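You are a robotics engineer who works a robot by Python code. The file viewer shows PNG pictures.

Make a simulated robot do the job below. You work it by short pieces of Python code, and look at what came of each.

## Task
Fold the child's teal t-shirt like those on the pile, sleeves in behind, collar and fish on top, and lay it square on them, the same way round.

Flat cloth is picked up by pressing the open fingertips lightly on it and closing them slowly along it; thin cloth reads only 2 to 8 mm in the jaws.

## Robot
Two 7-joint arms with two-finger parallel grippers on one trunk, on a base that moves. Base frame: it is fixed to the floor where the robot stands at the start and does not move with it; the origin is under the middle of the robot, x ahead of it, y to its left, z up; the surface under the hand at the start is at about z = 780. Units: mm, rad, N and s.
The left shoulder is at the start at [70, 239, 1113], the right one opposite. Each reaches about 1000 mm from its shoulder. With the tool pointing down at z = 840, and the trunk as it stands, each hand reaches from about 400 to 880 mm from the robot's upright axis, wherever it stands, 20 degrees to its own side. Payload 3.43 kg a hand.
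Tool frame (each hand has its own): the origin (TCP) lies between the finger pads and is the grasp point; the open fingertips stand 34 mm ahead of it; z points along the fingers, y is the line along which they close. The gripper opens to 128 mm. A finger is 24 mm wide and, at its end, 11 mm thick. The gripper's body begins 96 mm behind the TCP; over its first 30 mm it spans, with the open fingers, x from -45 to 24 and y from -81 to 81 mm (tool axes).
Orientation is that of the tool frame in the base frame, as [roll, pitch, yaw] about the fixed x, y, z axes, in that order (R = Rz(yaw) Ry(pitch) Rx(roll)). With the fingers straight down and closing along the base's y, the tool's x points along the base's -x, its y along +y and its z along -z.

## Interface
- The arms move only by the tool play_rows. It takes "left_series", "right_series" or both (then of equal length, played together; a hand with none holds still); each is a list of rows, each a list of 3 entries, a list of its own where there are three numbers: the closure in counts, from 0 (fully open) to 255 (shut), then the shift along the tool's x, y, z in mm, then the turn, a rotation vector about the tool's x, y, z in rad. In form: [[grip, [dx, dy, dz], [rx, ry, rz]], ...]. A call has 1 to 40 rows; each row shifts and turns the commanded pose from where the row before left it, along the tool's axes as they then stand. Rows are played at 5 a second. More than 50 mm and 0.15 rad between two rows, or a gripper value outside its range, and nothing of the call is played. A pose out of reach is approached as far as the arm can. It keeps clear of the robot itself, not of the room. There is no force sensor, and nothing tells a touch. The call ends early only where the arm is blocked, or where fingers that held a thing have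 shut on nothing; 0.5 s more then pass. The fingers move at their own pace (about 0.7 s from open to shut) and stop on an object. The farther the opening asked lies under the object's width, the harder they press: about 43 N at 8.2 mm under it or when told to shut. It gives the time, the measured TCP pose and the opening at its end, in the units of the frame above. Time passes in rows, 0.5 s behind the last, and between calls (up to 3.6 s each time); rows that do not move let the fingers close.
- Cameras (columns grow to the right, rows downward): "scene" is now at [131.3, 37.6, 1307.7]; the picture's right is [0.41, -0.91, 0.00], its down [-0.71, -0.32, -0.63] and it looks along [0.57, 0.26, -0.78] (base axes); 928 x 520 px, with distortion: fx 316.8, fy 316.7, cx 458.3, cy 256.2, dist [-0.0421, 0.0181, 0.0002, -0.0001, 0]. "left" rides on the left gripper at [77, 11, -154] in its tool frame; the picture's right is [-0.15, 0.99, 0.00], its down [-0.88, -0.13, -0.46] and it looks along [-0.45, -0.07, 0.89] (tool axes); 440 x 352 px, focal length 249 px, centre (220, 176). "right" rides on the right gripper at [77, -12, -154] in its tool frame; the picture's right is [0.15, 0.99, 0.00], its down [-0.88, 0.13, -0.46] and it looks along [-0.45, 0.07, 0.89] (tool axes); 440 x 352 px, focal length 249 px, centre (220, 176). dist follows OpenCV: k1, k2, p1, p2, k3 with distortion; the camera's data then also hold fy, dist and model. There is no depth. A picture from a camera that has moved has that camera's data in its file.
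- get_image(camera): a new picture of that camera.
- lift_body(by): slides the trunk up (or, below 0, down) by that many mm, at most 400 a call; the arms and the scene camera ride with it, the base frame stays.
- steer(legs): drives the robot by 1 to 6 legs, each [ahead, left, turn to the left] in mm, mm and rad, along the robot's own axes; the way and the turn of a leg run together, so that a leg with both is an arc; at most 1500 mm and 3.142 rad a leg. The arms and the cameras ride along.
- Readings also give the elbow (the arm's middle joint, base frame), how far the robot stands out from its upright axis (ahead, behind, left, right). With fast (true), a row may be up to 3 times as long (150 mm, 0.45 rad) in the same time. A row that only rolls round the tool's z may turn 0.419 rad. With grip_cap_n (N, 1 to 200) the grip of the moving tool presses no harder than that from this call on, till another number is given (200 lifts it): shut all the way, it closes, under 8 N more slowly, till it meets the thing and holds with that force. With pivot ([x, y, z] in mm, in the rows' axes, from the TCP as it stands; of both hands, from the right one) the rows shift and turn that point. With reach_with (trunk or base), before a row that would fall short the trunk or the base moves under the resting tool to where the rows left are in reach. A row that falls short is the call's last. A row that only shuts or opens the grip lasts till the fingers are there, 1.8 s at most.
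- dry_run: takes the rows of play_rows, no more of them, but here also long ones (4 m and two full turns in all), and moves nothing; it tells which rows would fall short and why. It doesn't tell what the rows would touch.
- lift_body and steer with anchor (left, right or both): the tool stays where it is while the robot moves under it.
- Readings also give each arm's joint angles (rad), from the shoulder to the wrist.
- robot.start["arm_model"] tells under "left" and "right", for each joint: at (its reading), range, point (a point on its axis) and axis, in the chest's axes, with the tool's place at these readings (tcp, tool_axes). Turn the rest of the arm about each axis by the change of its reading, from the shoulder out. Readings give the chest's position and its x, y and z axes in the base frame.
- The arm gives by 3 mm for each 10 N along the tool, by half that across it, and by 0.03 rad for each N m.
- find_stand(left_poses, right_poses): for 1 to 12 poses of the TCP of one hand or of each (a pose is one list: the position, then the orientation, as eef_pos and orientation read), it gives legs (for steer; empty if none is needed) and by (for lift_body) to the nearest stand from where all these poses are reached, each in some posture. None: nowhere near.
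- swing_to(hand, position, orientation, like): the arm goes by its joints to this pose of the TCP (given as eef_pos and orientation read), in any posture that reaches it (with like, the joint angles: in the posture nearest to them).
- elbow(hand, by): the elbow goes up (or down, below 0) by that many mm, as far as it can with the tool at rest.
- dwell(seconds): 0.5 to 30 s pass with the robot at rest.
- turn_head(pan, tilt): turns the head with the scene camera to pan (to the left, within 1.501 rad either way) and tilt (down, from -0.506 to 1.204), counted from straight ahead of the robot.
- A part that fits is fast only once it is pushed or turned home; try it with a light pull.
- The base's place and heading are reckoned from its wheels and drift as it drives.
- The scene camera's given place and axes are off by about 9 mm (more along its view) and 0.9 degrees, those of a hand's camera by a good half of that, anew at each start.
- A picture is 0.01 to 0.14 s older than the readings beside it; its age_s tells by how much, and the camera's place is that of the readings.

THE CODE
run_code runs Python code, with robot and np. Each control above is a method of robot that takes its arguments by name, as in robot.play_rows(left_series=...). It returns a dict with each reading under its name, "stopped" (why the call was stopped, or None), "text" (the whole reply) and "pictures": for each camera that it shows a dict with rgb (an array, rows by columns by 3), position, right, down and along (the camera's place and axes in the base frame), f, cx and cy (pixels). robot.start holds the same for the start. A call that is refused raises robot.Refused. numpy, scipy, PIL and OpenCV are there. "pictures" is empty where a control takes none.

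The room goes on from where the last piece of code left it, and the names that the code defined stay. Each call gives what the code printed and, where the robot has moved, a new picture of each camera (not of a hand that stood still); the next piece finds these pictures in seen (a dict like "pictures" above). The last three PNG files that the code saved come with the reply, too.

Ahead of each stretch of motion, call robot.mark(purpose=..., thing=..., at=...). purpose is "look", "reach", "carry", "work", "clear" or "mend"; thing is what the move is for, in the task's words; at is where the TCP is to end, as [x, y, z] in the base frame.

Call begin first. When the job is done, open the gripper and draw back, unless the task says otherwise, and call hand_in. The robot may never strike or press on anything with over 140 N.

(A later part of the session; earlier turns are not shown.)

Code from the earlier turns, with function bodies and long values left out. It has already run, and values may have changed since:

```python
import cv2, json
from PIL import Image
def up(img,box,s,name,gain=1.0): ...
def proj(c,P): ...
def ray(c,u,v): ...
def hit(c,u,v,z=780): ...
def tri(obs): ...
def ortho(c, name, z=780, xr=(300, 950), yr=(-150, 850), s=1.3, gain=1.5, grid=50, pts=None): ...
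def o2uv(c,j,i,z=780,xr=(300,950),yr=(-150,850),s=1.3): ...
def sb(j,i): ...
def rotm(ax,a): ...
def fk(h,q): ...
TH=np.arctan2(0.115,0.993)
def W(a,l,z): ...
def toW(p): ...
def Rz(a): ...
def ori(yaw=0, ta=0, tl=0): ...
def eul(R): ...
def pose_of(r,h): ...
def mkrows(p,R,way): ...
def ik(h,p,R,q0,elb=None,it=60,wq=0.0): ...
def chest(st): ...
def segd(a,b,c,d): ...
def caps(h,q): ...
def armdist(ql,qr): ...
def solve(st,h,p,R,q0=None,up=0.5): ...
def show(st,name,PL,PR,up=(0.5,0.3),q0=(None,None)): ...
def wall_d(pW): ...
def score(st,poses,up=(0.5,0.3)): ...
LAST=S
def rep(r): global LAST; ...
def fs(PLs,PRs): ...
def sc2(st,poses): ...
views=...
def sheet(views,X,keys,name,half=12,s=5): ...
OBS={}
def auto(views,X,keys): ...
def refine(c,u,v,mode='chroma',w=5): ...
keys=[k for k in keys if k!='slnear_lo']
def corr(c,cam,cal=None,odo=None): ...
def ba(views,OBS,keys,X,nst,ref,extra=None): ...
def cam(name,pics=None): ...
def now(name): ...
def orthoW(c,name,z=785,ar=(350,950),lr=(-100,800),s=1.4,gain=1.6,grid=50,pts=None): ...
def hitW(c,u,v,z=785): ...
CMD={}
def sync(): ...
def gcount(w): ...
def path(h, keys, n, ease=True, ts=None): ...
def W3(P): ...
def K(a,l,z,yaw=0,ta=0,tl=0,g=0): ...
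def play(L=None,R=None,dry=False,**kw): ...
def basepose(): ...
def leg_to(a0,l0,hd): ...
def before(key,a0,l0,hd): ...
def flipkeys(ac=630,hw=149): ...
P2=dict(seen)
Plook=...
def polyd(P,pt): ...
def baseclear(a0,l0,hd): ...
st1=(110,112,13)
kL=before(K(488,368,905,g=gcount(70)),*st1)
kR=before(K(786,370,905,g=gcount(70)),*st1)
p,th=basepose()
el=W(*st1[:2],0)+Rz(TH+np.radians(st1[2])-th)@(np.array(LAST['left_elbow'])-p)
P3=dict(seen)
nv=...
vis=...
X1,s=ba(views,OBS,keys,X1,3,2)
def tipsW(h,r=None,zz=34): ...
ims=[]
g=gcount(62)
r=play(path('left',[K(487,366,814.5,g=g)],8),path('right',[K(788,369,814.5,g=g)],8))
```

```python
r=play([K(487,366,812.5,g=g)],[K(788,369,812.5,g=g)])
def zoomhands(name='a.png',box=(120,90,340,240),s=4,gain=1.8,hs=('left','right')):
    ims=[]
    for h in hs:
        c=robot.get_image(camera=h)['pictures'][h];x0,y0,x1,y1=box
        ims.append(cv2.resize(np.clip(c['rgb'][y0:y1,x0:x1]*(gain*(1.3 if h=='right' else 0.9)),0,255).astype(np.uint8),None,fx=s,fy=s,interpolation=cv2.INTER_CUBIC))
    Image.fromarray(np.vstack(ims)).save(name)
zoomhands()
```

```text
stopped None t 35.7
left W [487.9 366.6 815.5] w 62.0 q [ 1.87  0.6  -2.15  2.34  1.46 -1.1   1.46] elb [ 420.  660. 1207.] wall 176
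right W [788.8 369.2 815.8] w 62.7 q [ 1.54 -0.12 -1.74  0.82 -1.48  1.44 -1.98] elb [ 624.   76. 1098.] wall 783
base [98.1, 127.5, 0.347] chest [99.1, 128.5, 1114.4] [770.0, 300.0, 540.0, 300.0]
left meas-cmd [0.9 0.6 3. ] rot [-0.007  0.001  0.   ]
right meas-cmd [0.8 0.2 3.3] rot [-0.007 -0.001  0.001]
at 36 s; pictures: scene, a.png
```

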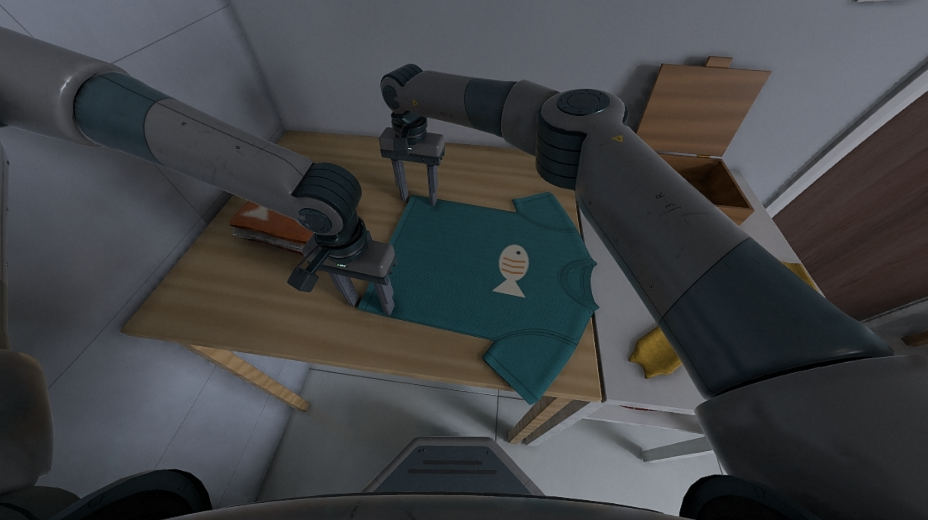

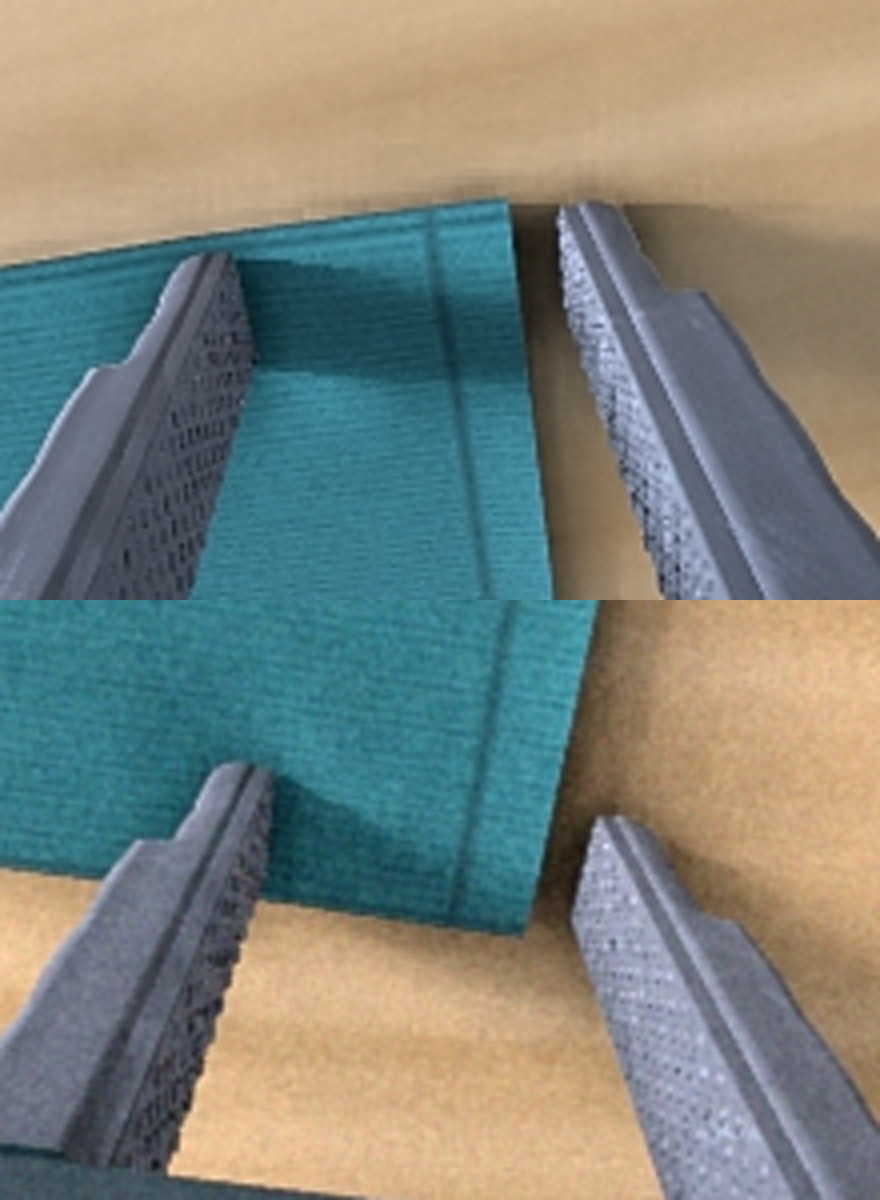

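```python
def closing(h,w0,shift,n=10,dz=0,hold=2):
    p,R=CMD[h];out=[]
    ws=list(np.linspace(w0,13,n)[1:])+[0]
    for w in ws:
        f=1-w/w0;out.append((p+W(shift[0]*f,shift[1]*f,dz*min(1,f*2)),R,gcount(w)))
    return out+[out[-1]]*hold
r=play(closing('left',62,(0,-14),dz=1),closing('right',62,(0,-14),dz=1))
zoomhands()
```

```text
stopped None t 38.2
left W [488.6 353.1 815.8] w 5.3 q [ 1.86  0.56 -2.14  2.34  1.46 -1.11  1.5 ] elb [ 431.  649. 1207.] wall 188
right W [788.6 356.9 816.1] w 5.0 q [ 1.55 -0.07 -1.74  0.89 -1.48  1.42 -1.95] elb [ 632.   57. 1100.] wall 802
base [98.1, 127.6, 0.347] chest [99.4, 128.8, 1114.2] [770.0, 300.0, 530.0, 300.0]
left meas-cmd [1.6 1.1 2.3] rot [-0.002 -0.    -0.002]
right meas-cmd [0.6 1.9 2.6] rot [0.002 0.    0.001]
at 38 s; pictures: scene, right, left, a.png
```

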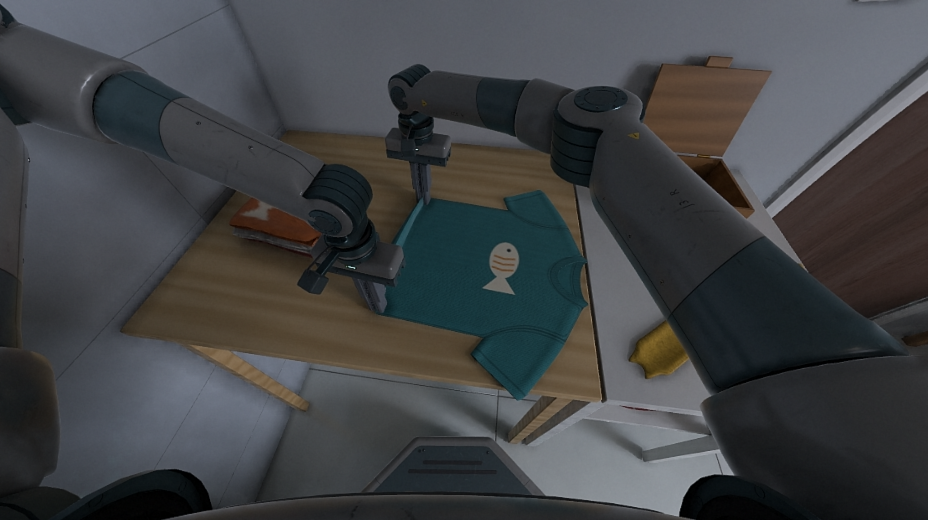

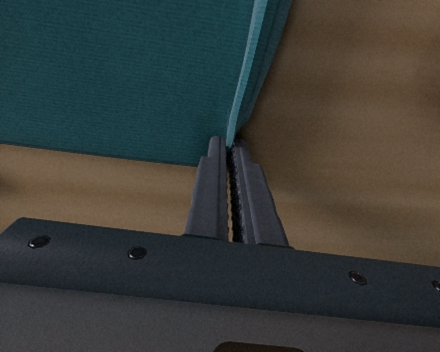

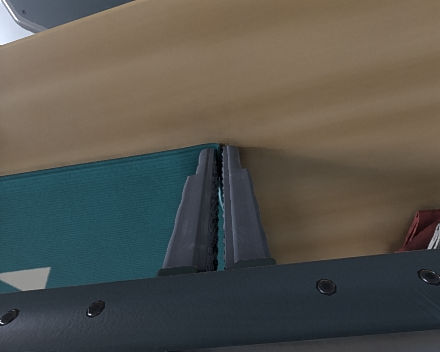

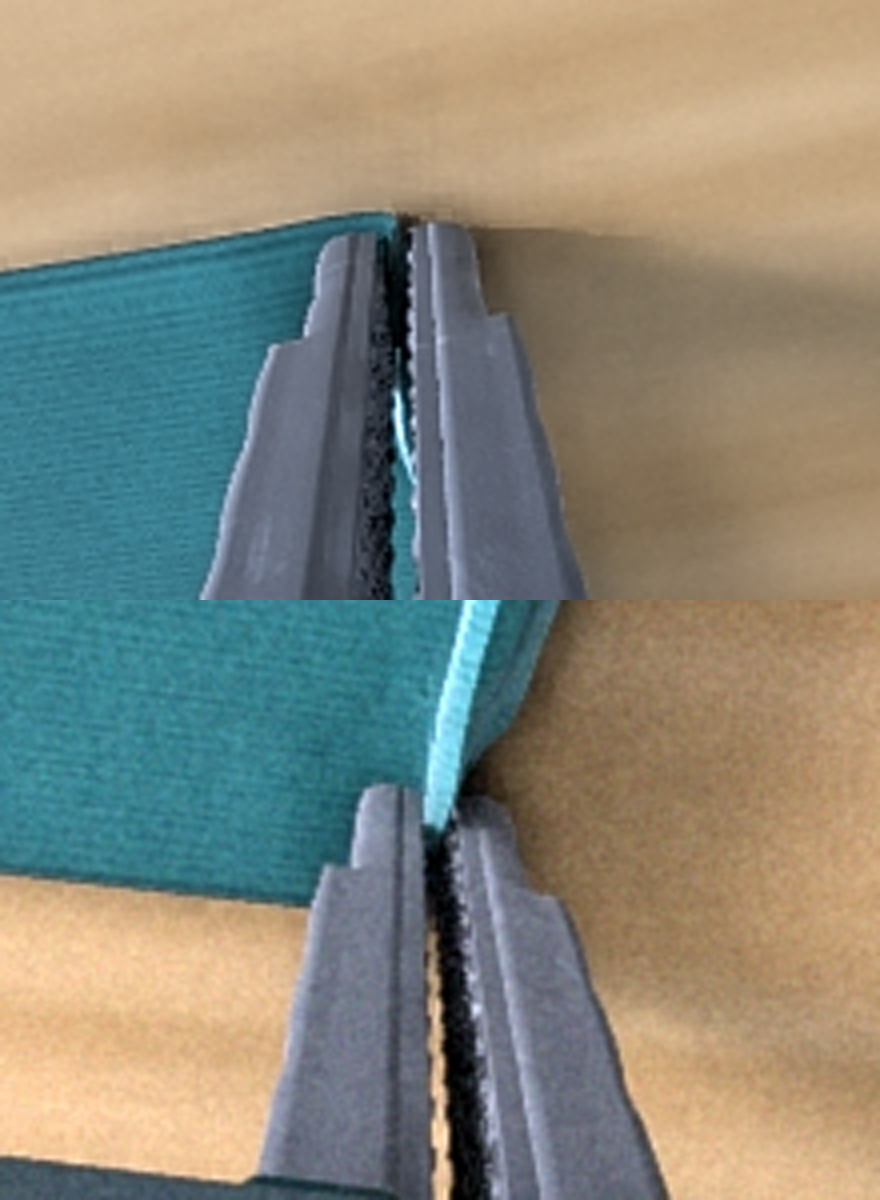

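```python
def KT(a,l,z,yaw=0,ta=0,tl=0,g=255):
    R=ori(yaw,ta,tl);return (W(a,l,z)-34*R[:,2],R,g)
def tipW(h,r=None):
    p,R=pose_of(r or LAST,h);return toW(p+34*R[:,2])
aL,aR=480,782
kl=[KT(486,356,830),KT(484,375,950,0,0,10),KT(aL,415,1100,0,5,25),KT(aL,455,1195,0,8,35)]
kr=[KT(788,358,830),KT(786,375,950,0,0,10),KT(aR,415,1100,0,5,25),KT(aR,455,1195,0,8,35)]
L=path('left',kl,24);R_=path('right',kr,24)
r=play(L,R_,dry=True)
if 'every row' in r['text']:
    robot.mark(purpose='work',thing='turn the teal t-shirt face down',at=KT(aL,50,790)[0].tolist())
    r=play(L,R_)
```

```text
left_series max step 23.0 0.042
right_series max step 23.0 0.042
every row is in reach
stopped None t 43.5
left W [ 476.9  436.8 1221.7] w 4.6 q [ 2.64  0.53 -1.9   2.11  2.07 -1.88  1.03] elb [ 271.  592. 1446.] wall 228
right W [ 778.2  436.9 1221.6] w 4.6 q [ 1.95 -0.   -1.35  0.92 -1.33  1.35 -1.85] elb [ 610.   20. 1280.] wall 837
base [98.1, 127.5, 0.347] chest [99.9, 128.6, 1112.9] [750.0, 300.0, 500.0, 300.0]
left meas-cmd [ 1.7  1.1 -0.9] rot [ 0.    -0.001 -0.   ]
right meas-cmd [ 1.   1.2 -1. ] rot [-0.001 -0.001 -0.003]
at 44 s; pictures: scene, right, left
```

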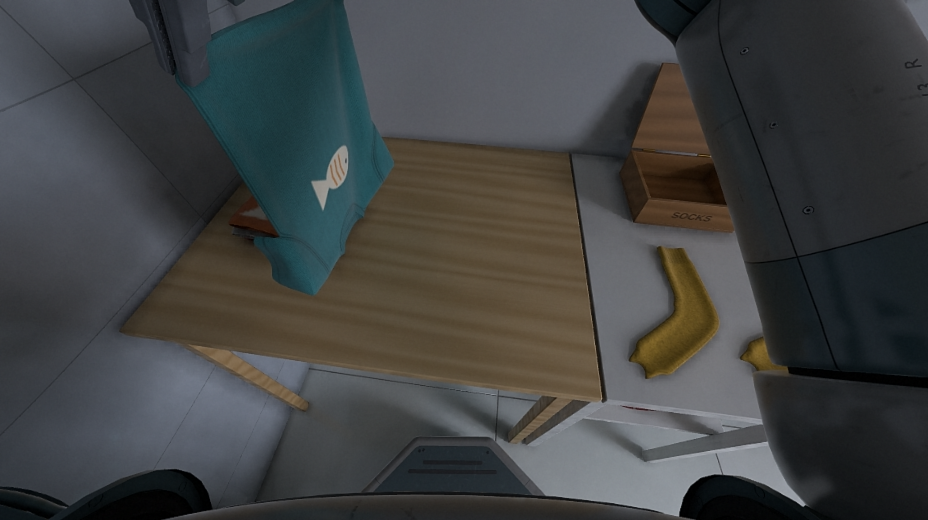

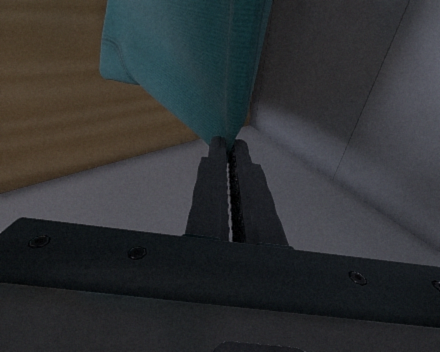

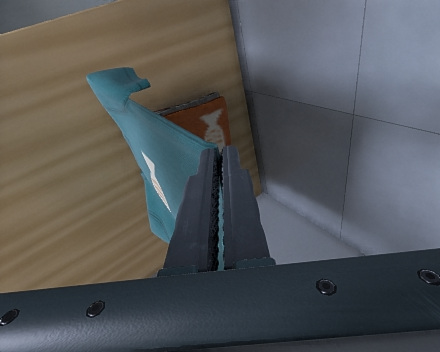

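```python
cs=now('scene');cl=now('left');cr=now('right')
up(cs['rgb'],(220,110,420,310),5,'a.png',1.8)
up(cl['rgb'],(70,50,250,260),4.5,'b.png',1.6)
up(cr['rgb'],(80,0,300,160),4.5,'c.png',3)
for u,v in [(346,252),(365,213),(315,294)]:
    print([hitW(cs,u,v,z).round() for z in(783,800,830,880)])
```

```text
[array([593., 468., 783.]), array([582., 458., 800.]), array([563., 440., 830.]), array([530., 409., 880.])]
[array([713., 477., 783.]), array([698., 467., 800.]), array([672., 448., 830.]), array([628., 417., 880.])]
[array([482., 481., 783.]), array([475., 470., 800.]), array([461., 451., 830.]), array([439., 420., 880.])]
at 45 s; pictures: a.png, b.png, c.png
```

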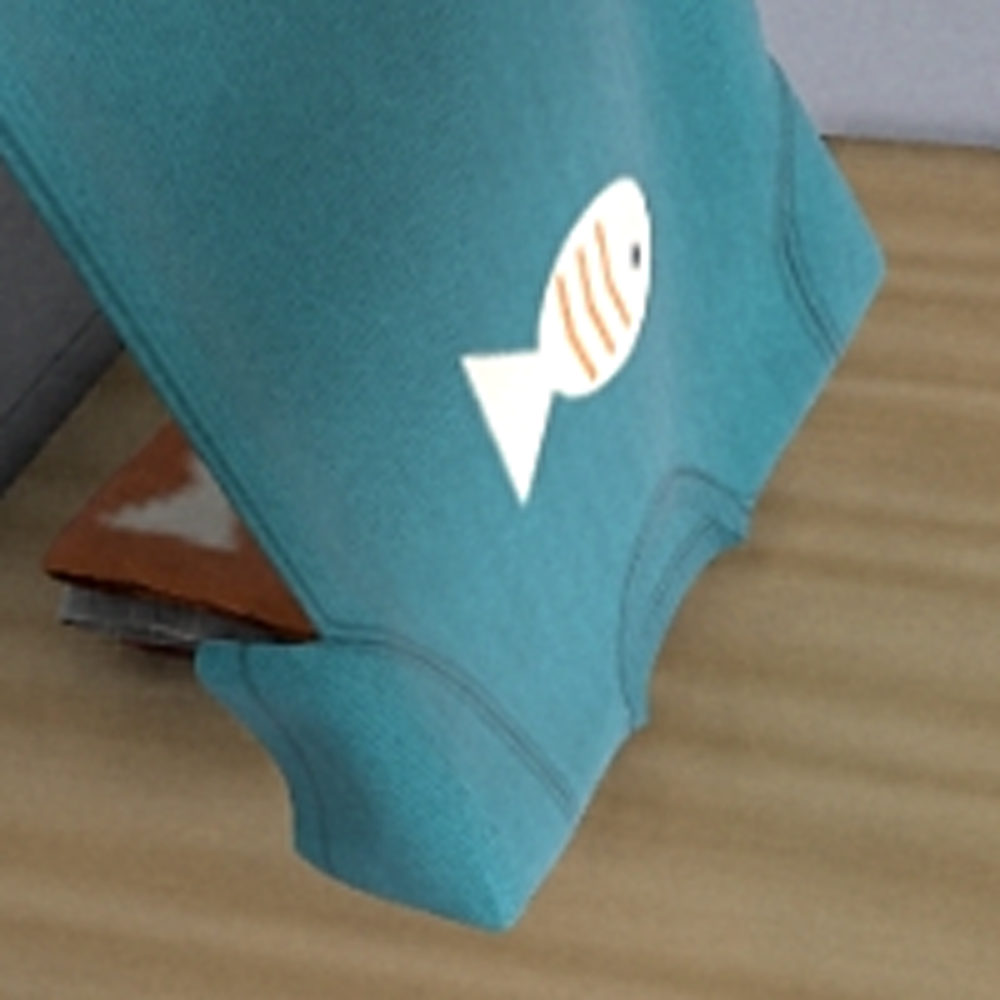

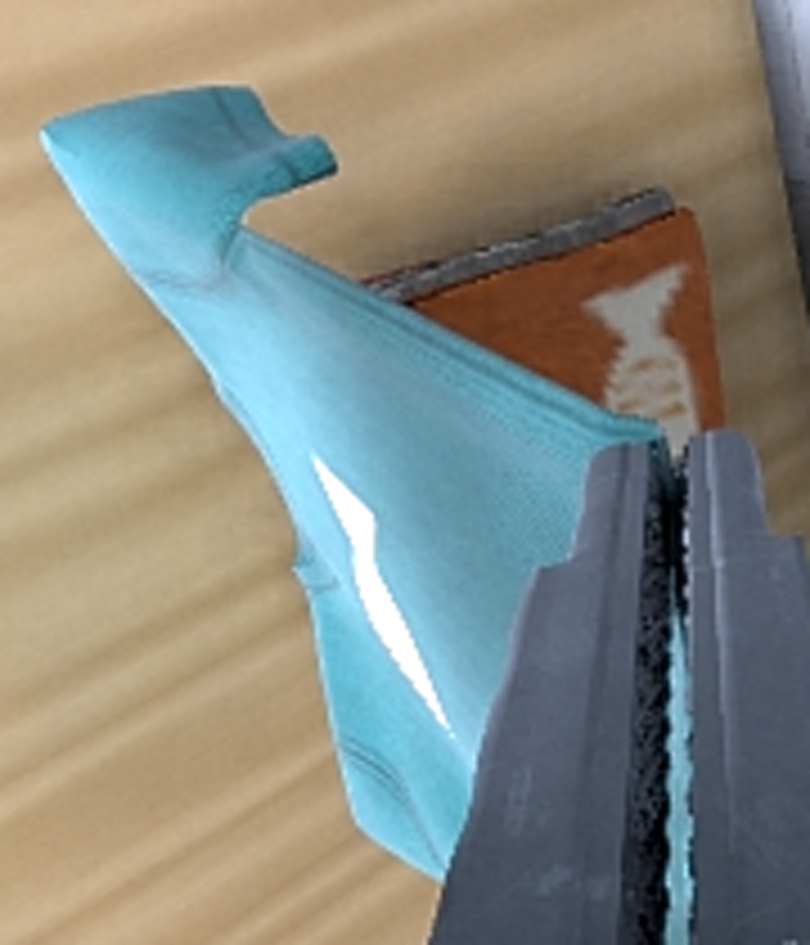

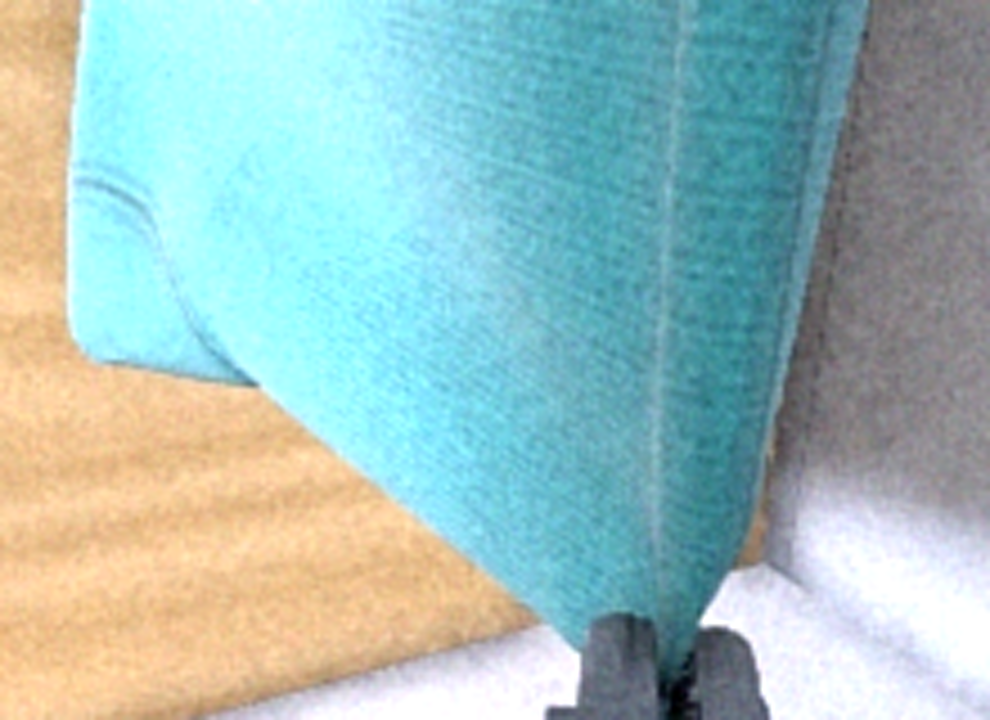

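```python
def lay(a): return [KT(a,425,1178,0,8,33),KT(a,350,1115,0,6,28),KT(a,250,1010,0,3,22),KT(a,150,900,0,0,15),KT(a,80,815,0,0,10),KT(a,52,792,0,0,8)]
L=path('left',lay(aL),30);R_=path('right',lay(aR),30)
r=play(L,R_,dry=True)
if 'every row' in r['text']:
    r=play(L,R_)
    orthoW(now('scene'),'a.png',ar=(330,950),lr=(-100,560),s=1.6)
```

```text
left_series max step 24.4 0.022
right_series max step 24.4 0.022
every row is in reach
stopped None t 52.7
left W [481.1  47.4 825.2] w 4.6 q [ 1.91 -0.3  -1.96  1.92  1.78 -1.15  1.85] elb [ 531.  300. 1235.] wall 548
right W [783.1  47.7 824.1] w 4.6 q [ 1.55  0.74 -1.69  1.69 -1.55  1.32 -1.96] elb [ 624. -282. 1104.] wall 1140
base [98.1, 127.5, 0.347] chest [101.4, 125.7, 1113.1] [690.0, 300.0, 310.0, 580.0]
left meas-cmd [ 1.1  0.1 -0.5] rot [ 0.002 -0.002  0.   ]
right meas-cmd [ 1.1  0.5 -1.6] rot [-0.002 -0.     0.   ]
at 53 s; pictures: scene, right, left, a.png
```

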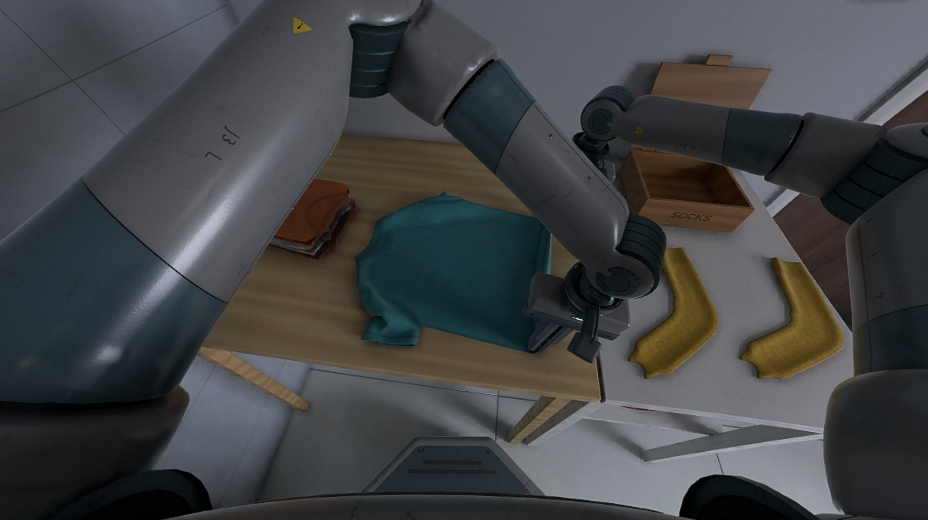

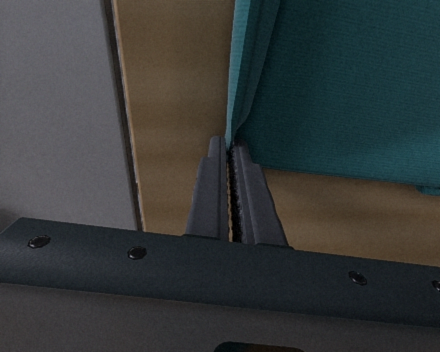

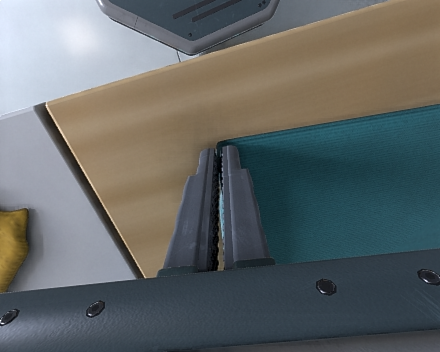

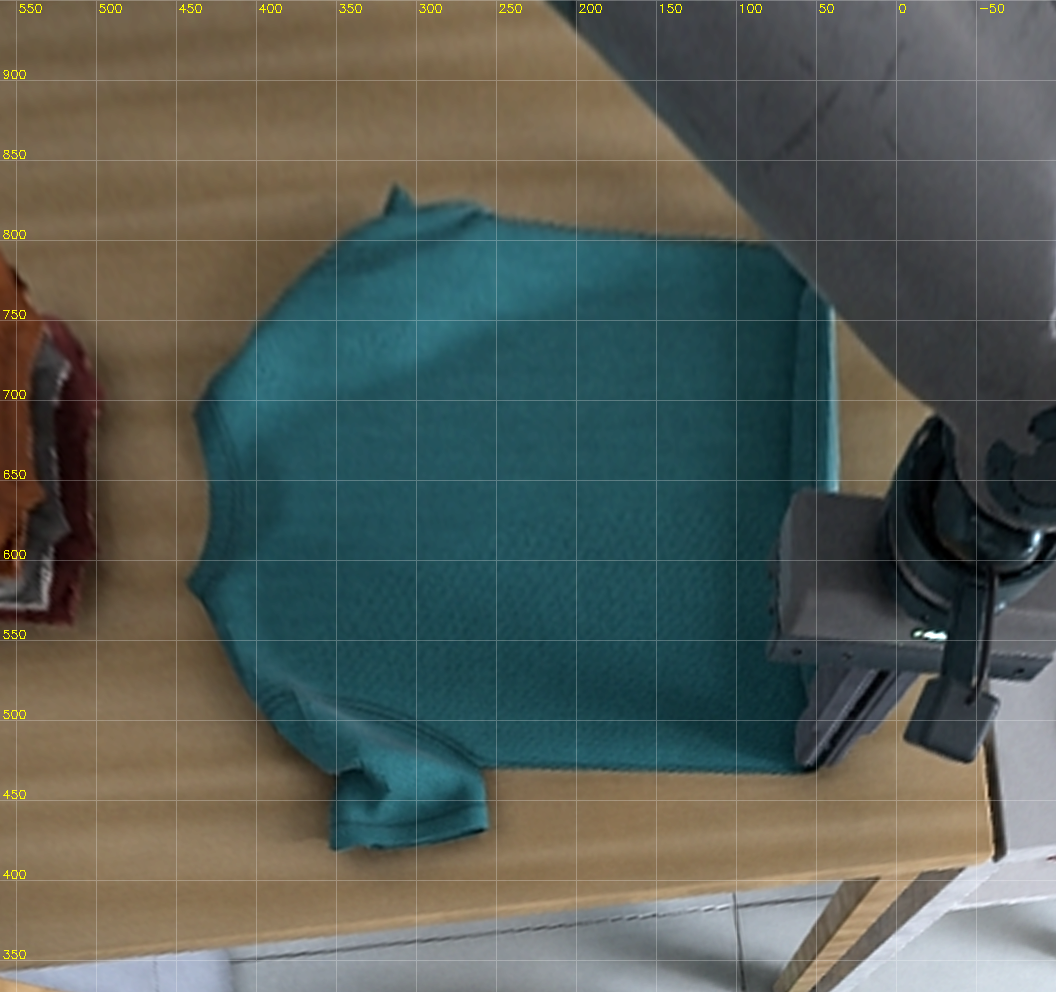

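```python
cs=now('scene');cl=now('left');cr=now('right')
up(cs['rgb'],(345,175,505,275),7,'a.png',2.2)
up(cs['rgb'],(345,270,465,360),9,'b.png',2.2)
up(cr['rgb'],(200,0,440,230),4,'c.png',2.4)
```

```text
at 53 s; pictures: a.png, b.png, c.png
```

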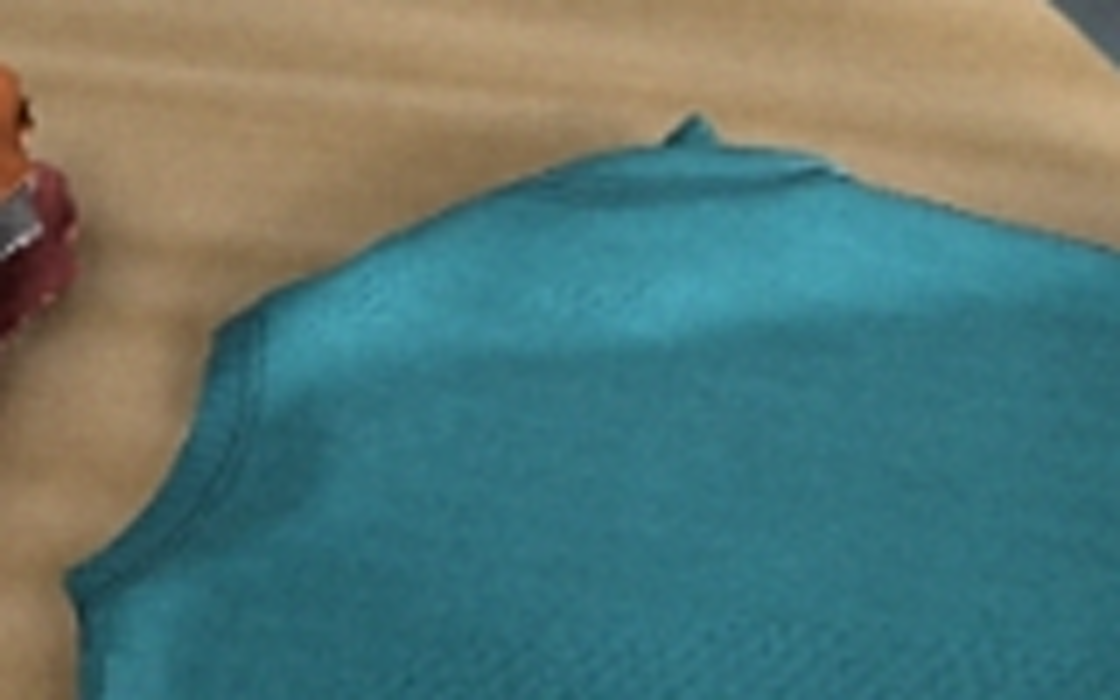

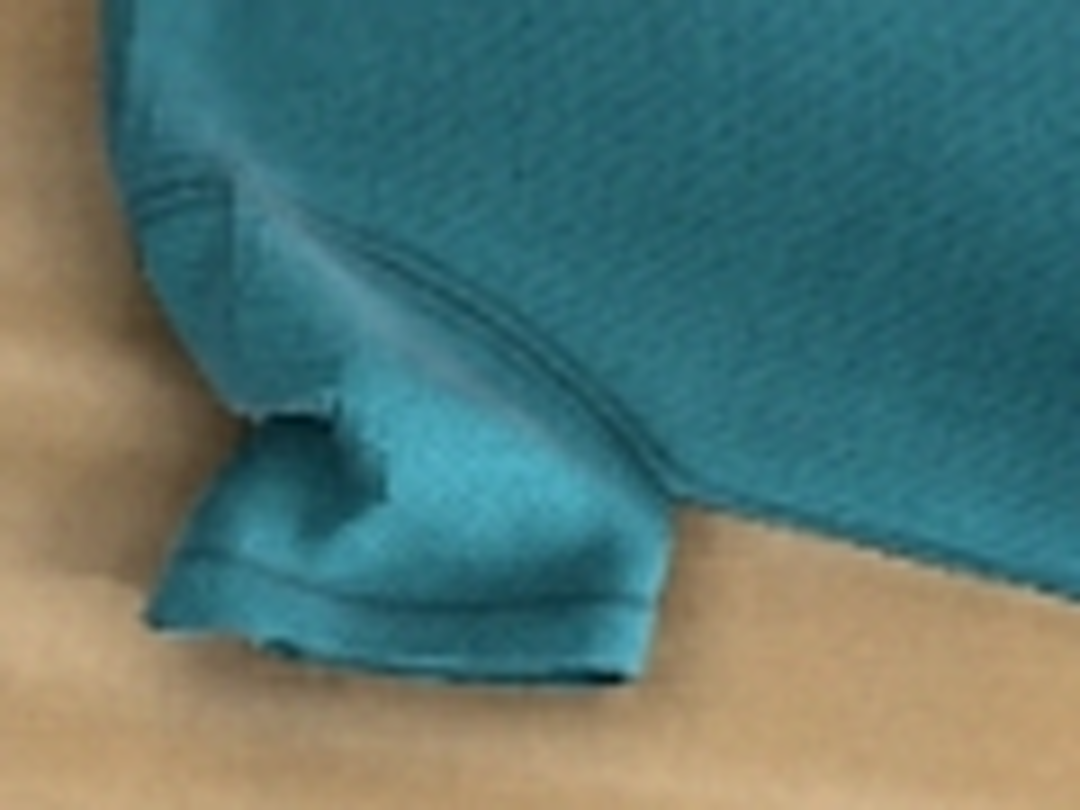

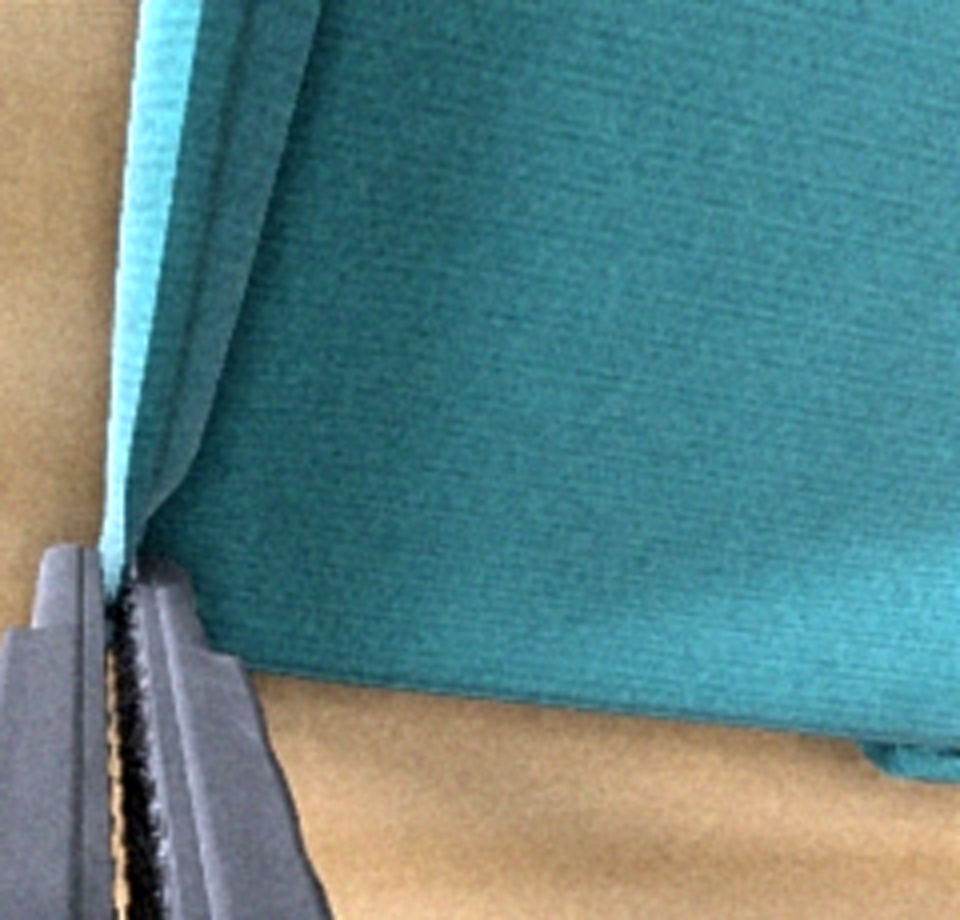

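```python
def rel(a): return [KT(a,46,793,0,0,7,gcount(16)),KT(a,36,794,0,0,5,gcount(34)),KT(a,24,795,0,0,3,gcount(52)),KT(a,12,796,0,0,1,gcount(66)),KT(a,0,797,0,0,-1,gcount(70)),KT(a,-8,800,0,0,-3,gcount(70)),KT(a,-10,812,0,0,-4,gcount(70)),KT(a,-6,835,0,0,-4,gcount(70)),KT(a,0,855,0,0,-4,gcount(70))]
r=play(rel(aL),rel(aR),dry=True)
if 'every row' in r['text']:
    robot.mark(purpose='clear',thing='hem of the teal t-shirt',at=rel(aL)[-1][0].tolist())
    r=play(rel(aL),rel(aR))
    zoomhands(box=(120,0,440,240),s=3)
```

```text
left_series max step 23.3 0.035
right_series max step 23.3 0.035
every row is in reach
stopped None t 55.1
left W [481.5   3.4 888.3] w 69.6 q [ 1.94 -0.22 -1.81  1.94  1.79 -1.08  1.84] elb [ 527.  330. 1256.] wall 518
right W [783.6   3.  887.4] w 69.6 q [ 1.7   0.73 -1.72  1.7  -1.52  1.55 -1.95] elb [ 623. -279. 1151.] wall 1137
base [98.1, 127.5, 0.347] chest [101.5, 125.6, 1113.1] [690.0, 300.0, 310.0, 580.0]
left meas-cmd [ 1.5  1.1 -0.6] rot [-0.     0.002 -0.002]
right meas-cmd [ 1.6  0.6 -1.5] rot [-0.     0.002 -0.002]
at 55 s; pictures: scene, right, left, a.png
```

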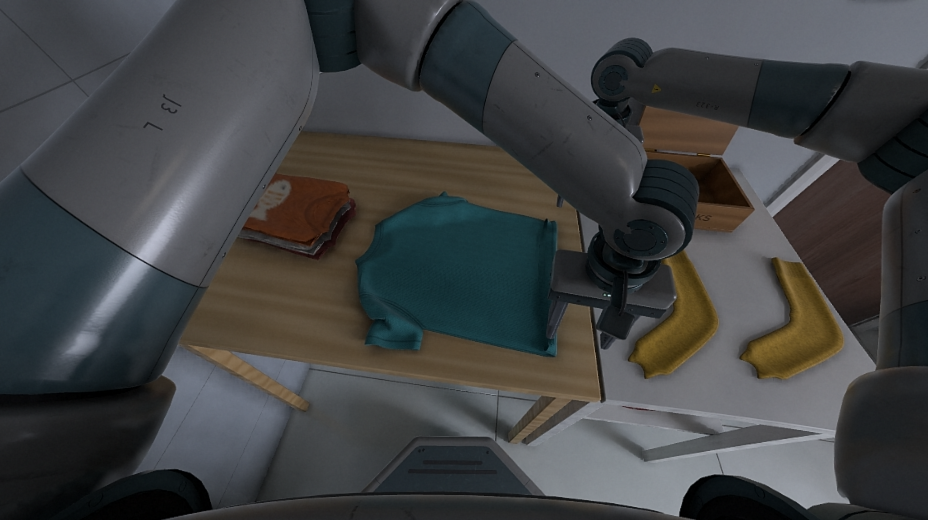

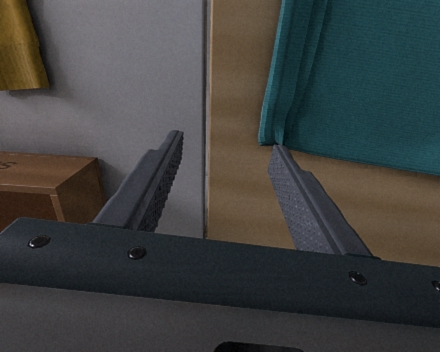

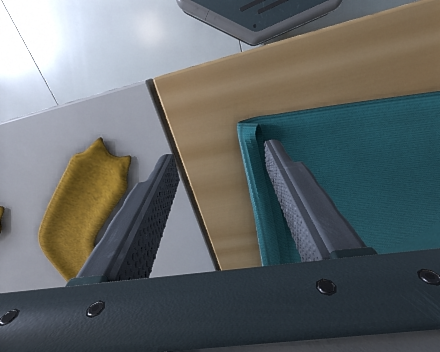

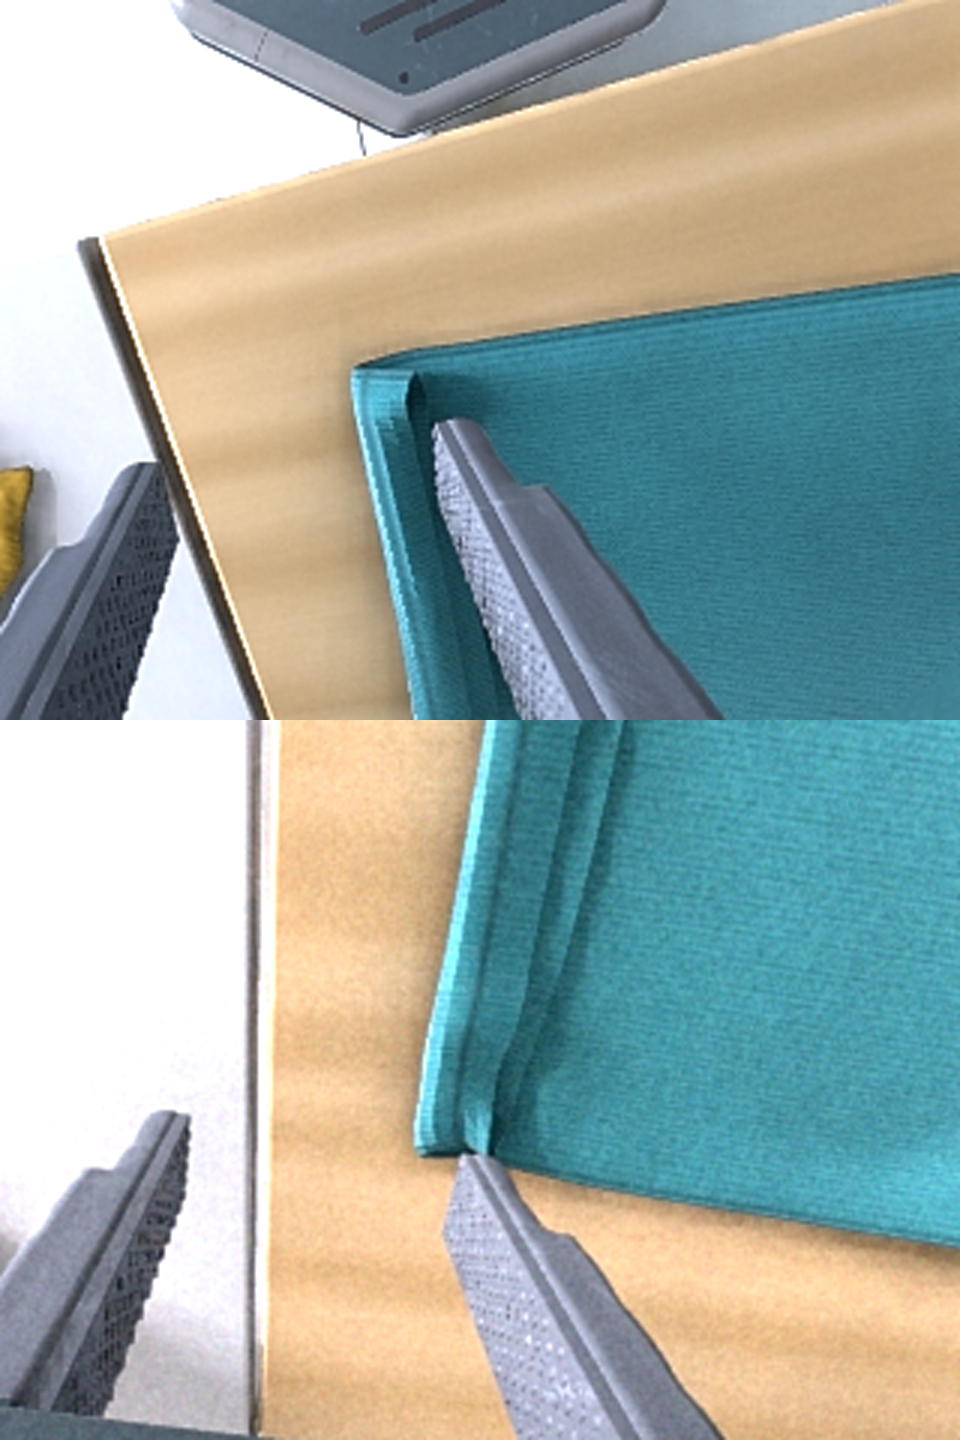

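```python
cs=now('scene');cl=now('left');cr=now('right')
o=[orthoW(c,None,z=790,ar=(430,830),lr=(-40,140),s=2.6,grid=20,gain=gn) for c,gn in((cs,2),(cl,1.5),(cr,2.2))]
Image.fromarray(np.hstack(o)).save('a.png')
up(cs['rgb'],(500,200,600,370),6,'b.png',2.2)
orthoW(cs,'c.png',ar=(330,950),lr=(-100,560),s=1.6)
```

```text
at 55 s; pictures: a.png, b.png, c.png
```

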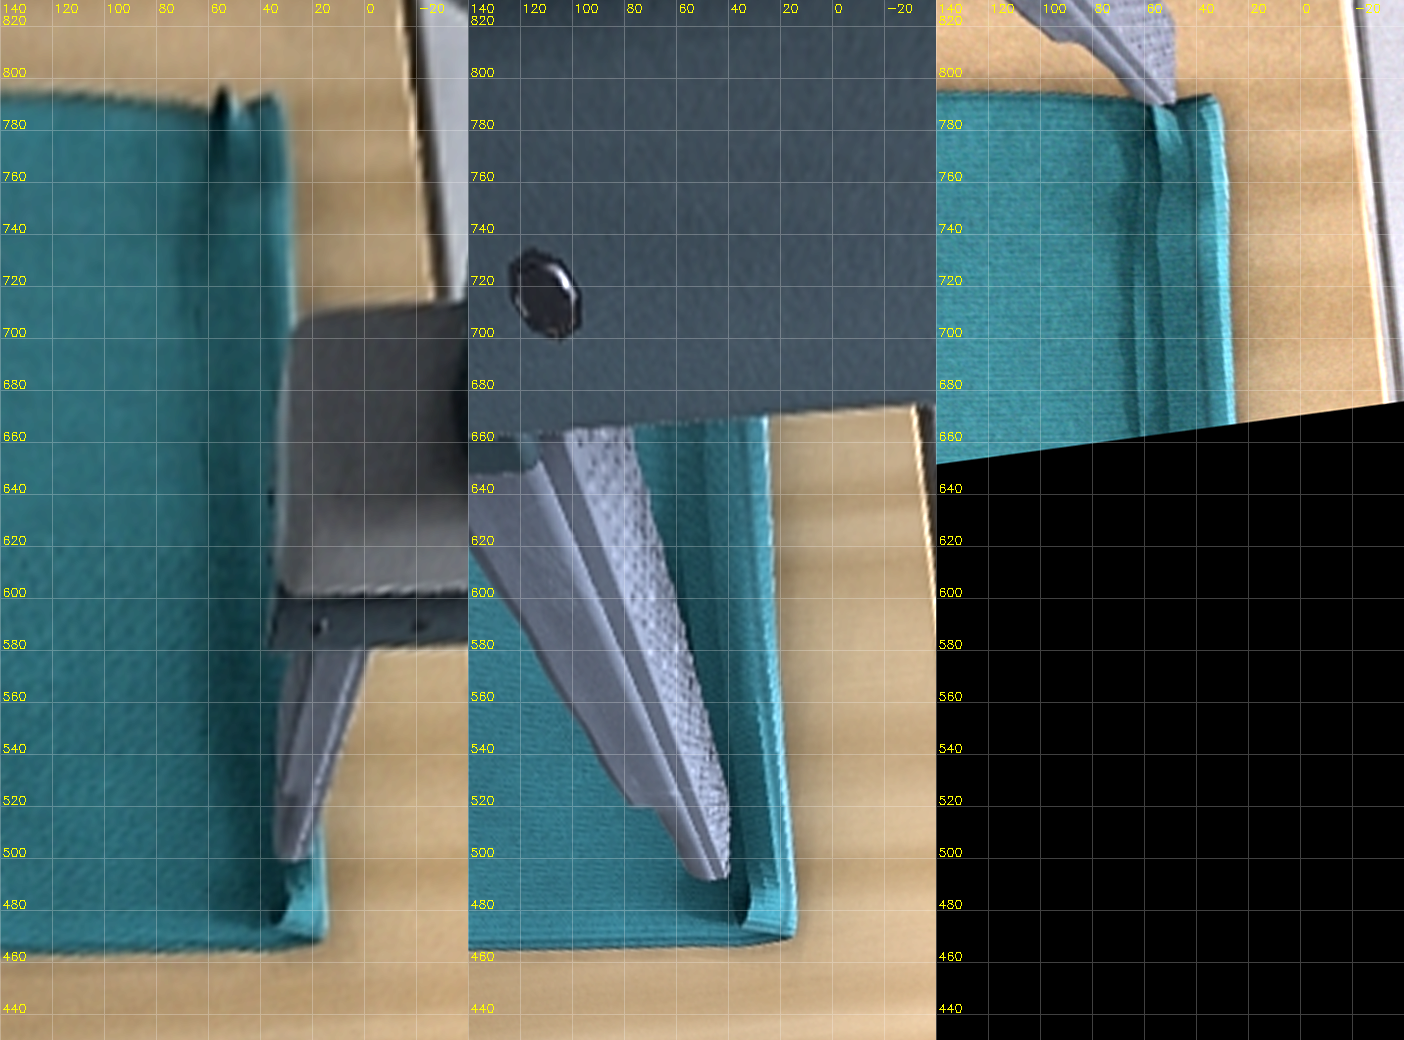

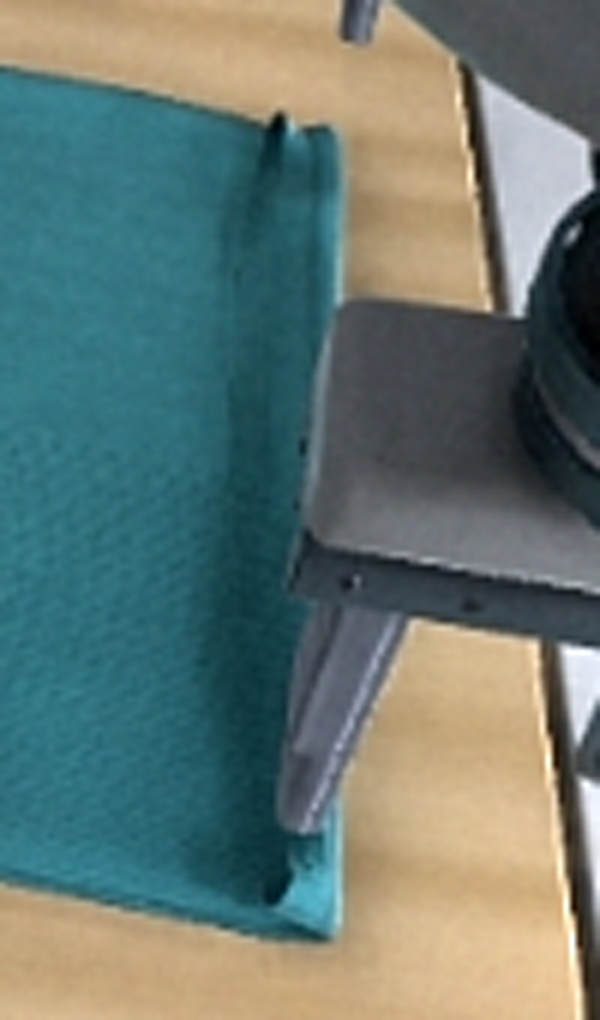

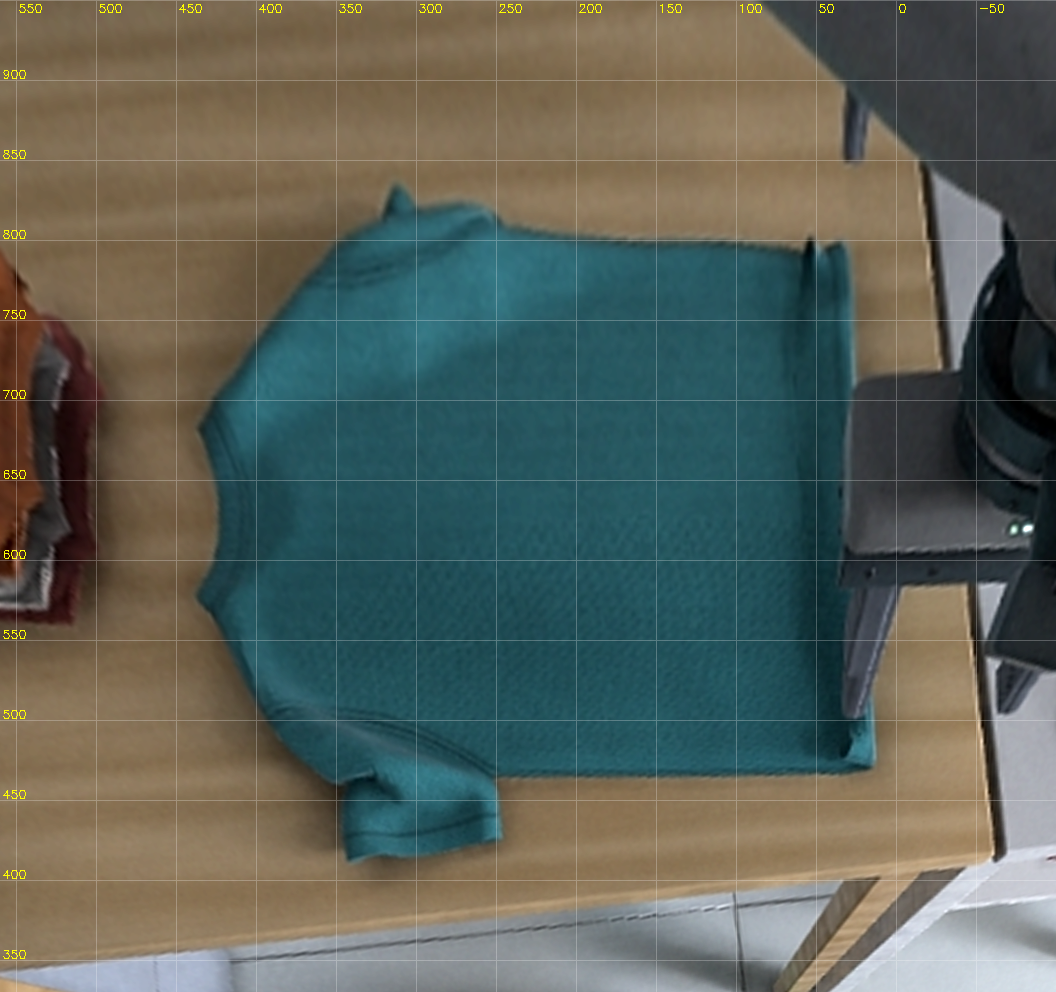

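```python
up(cl['rgb'],(228,108,278,158),14,'a.png',1.7)
up(cr['rgb'],(250,105,300,155),14,'b.png',2.8)
ims=[cv2.resize(np.clip(cs['rgb'][y:y+36,530:566]*2.4,0,255).astype(np.uint8),None,fx=18,fy=18,interpolation=cv2.INTER_CUBIC) for y in(208,328)]
Image.fromarray(np.hstack(ims)).save('c.png')
```

```text
at 55 s; pictures: a.png, b.png, c.png
```

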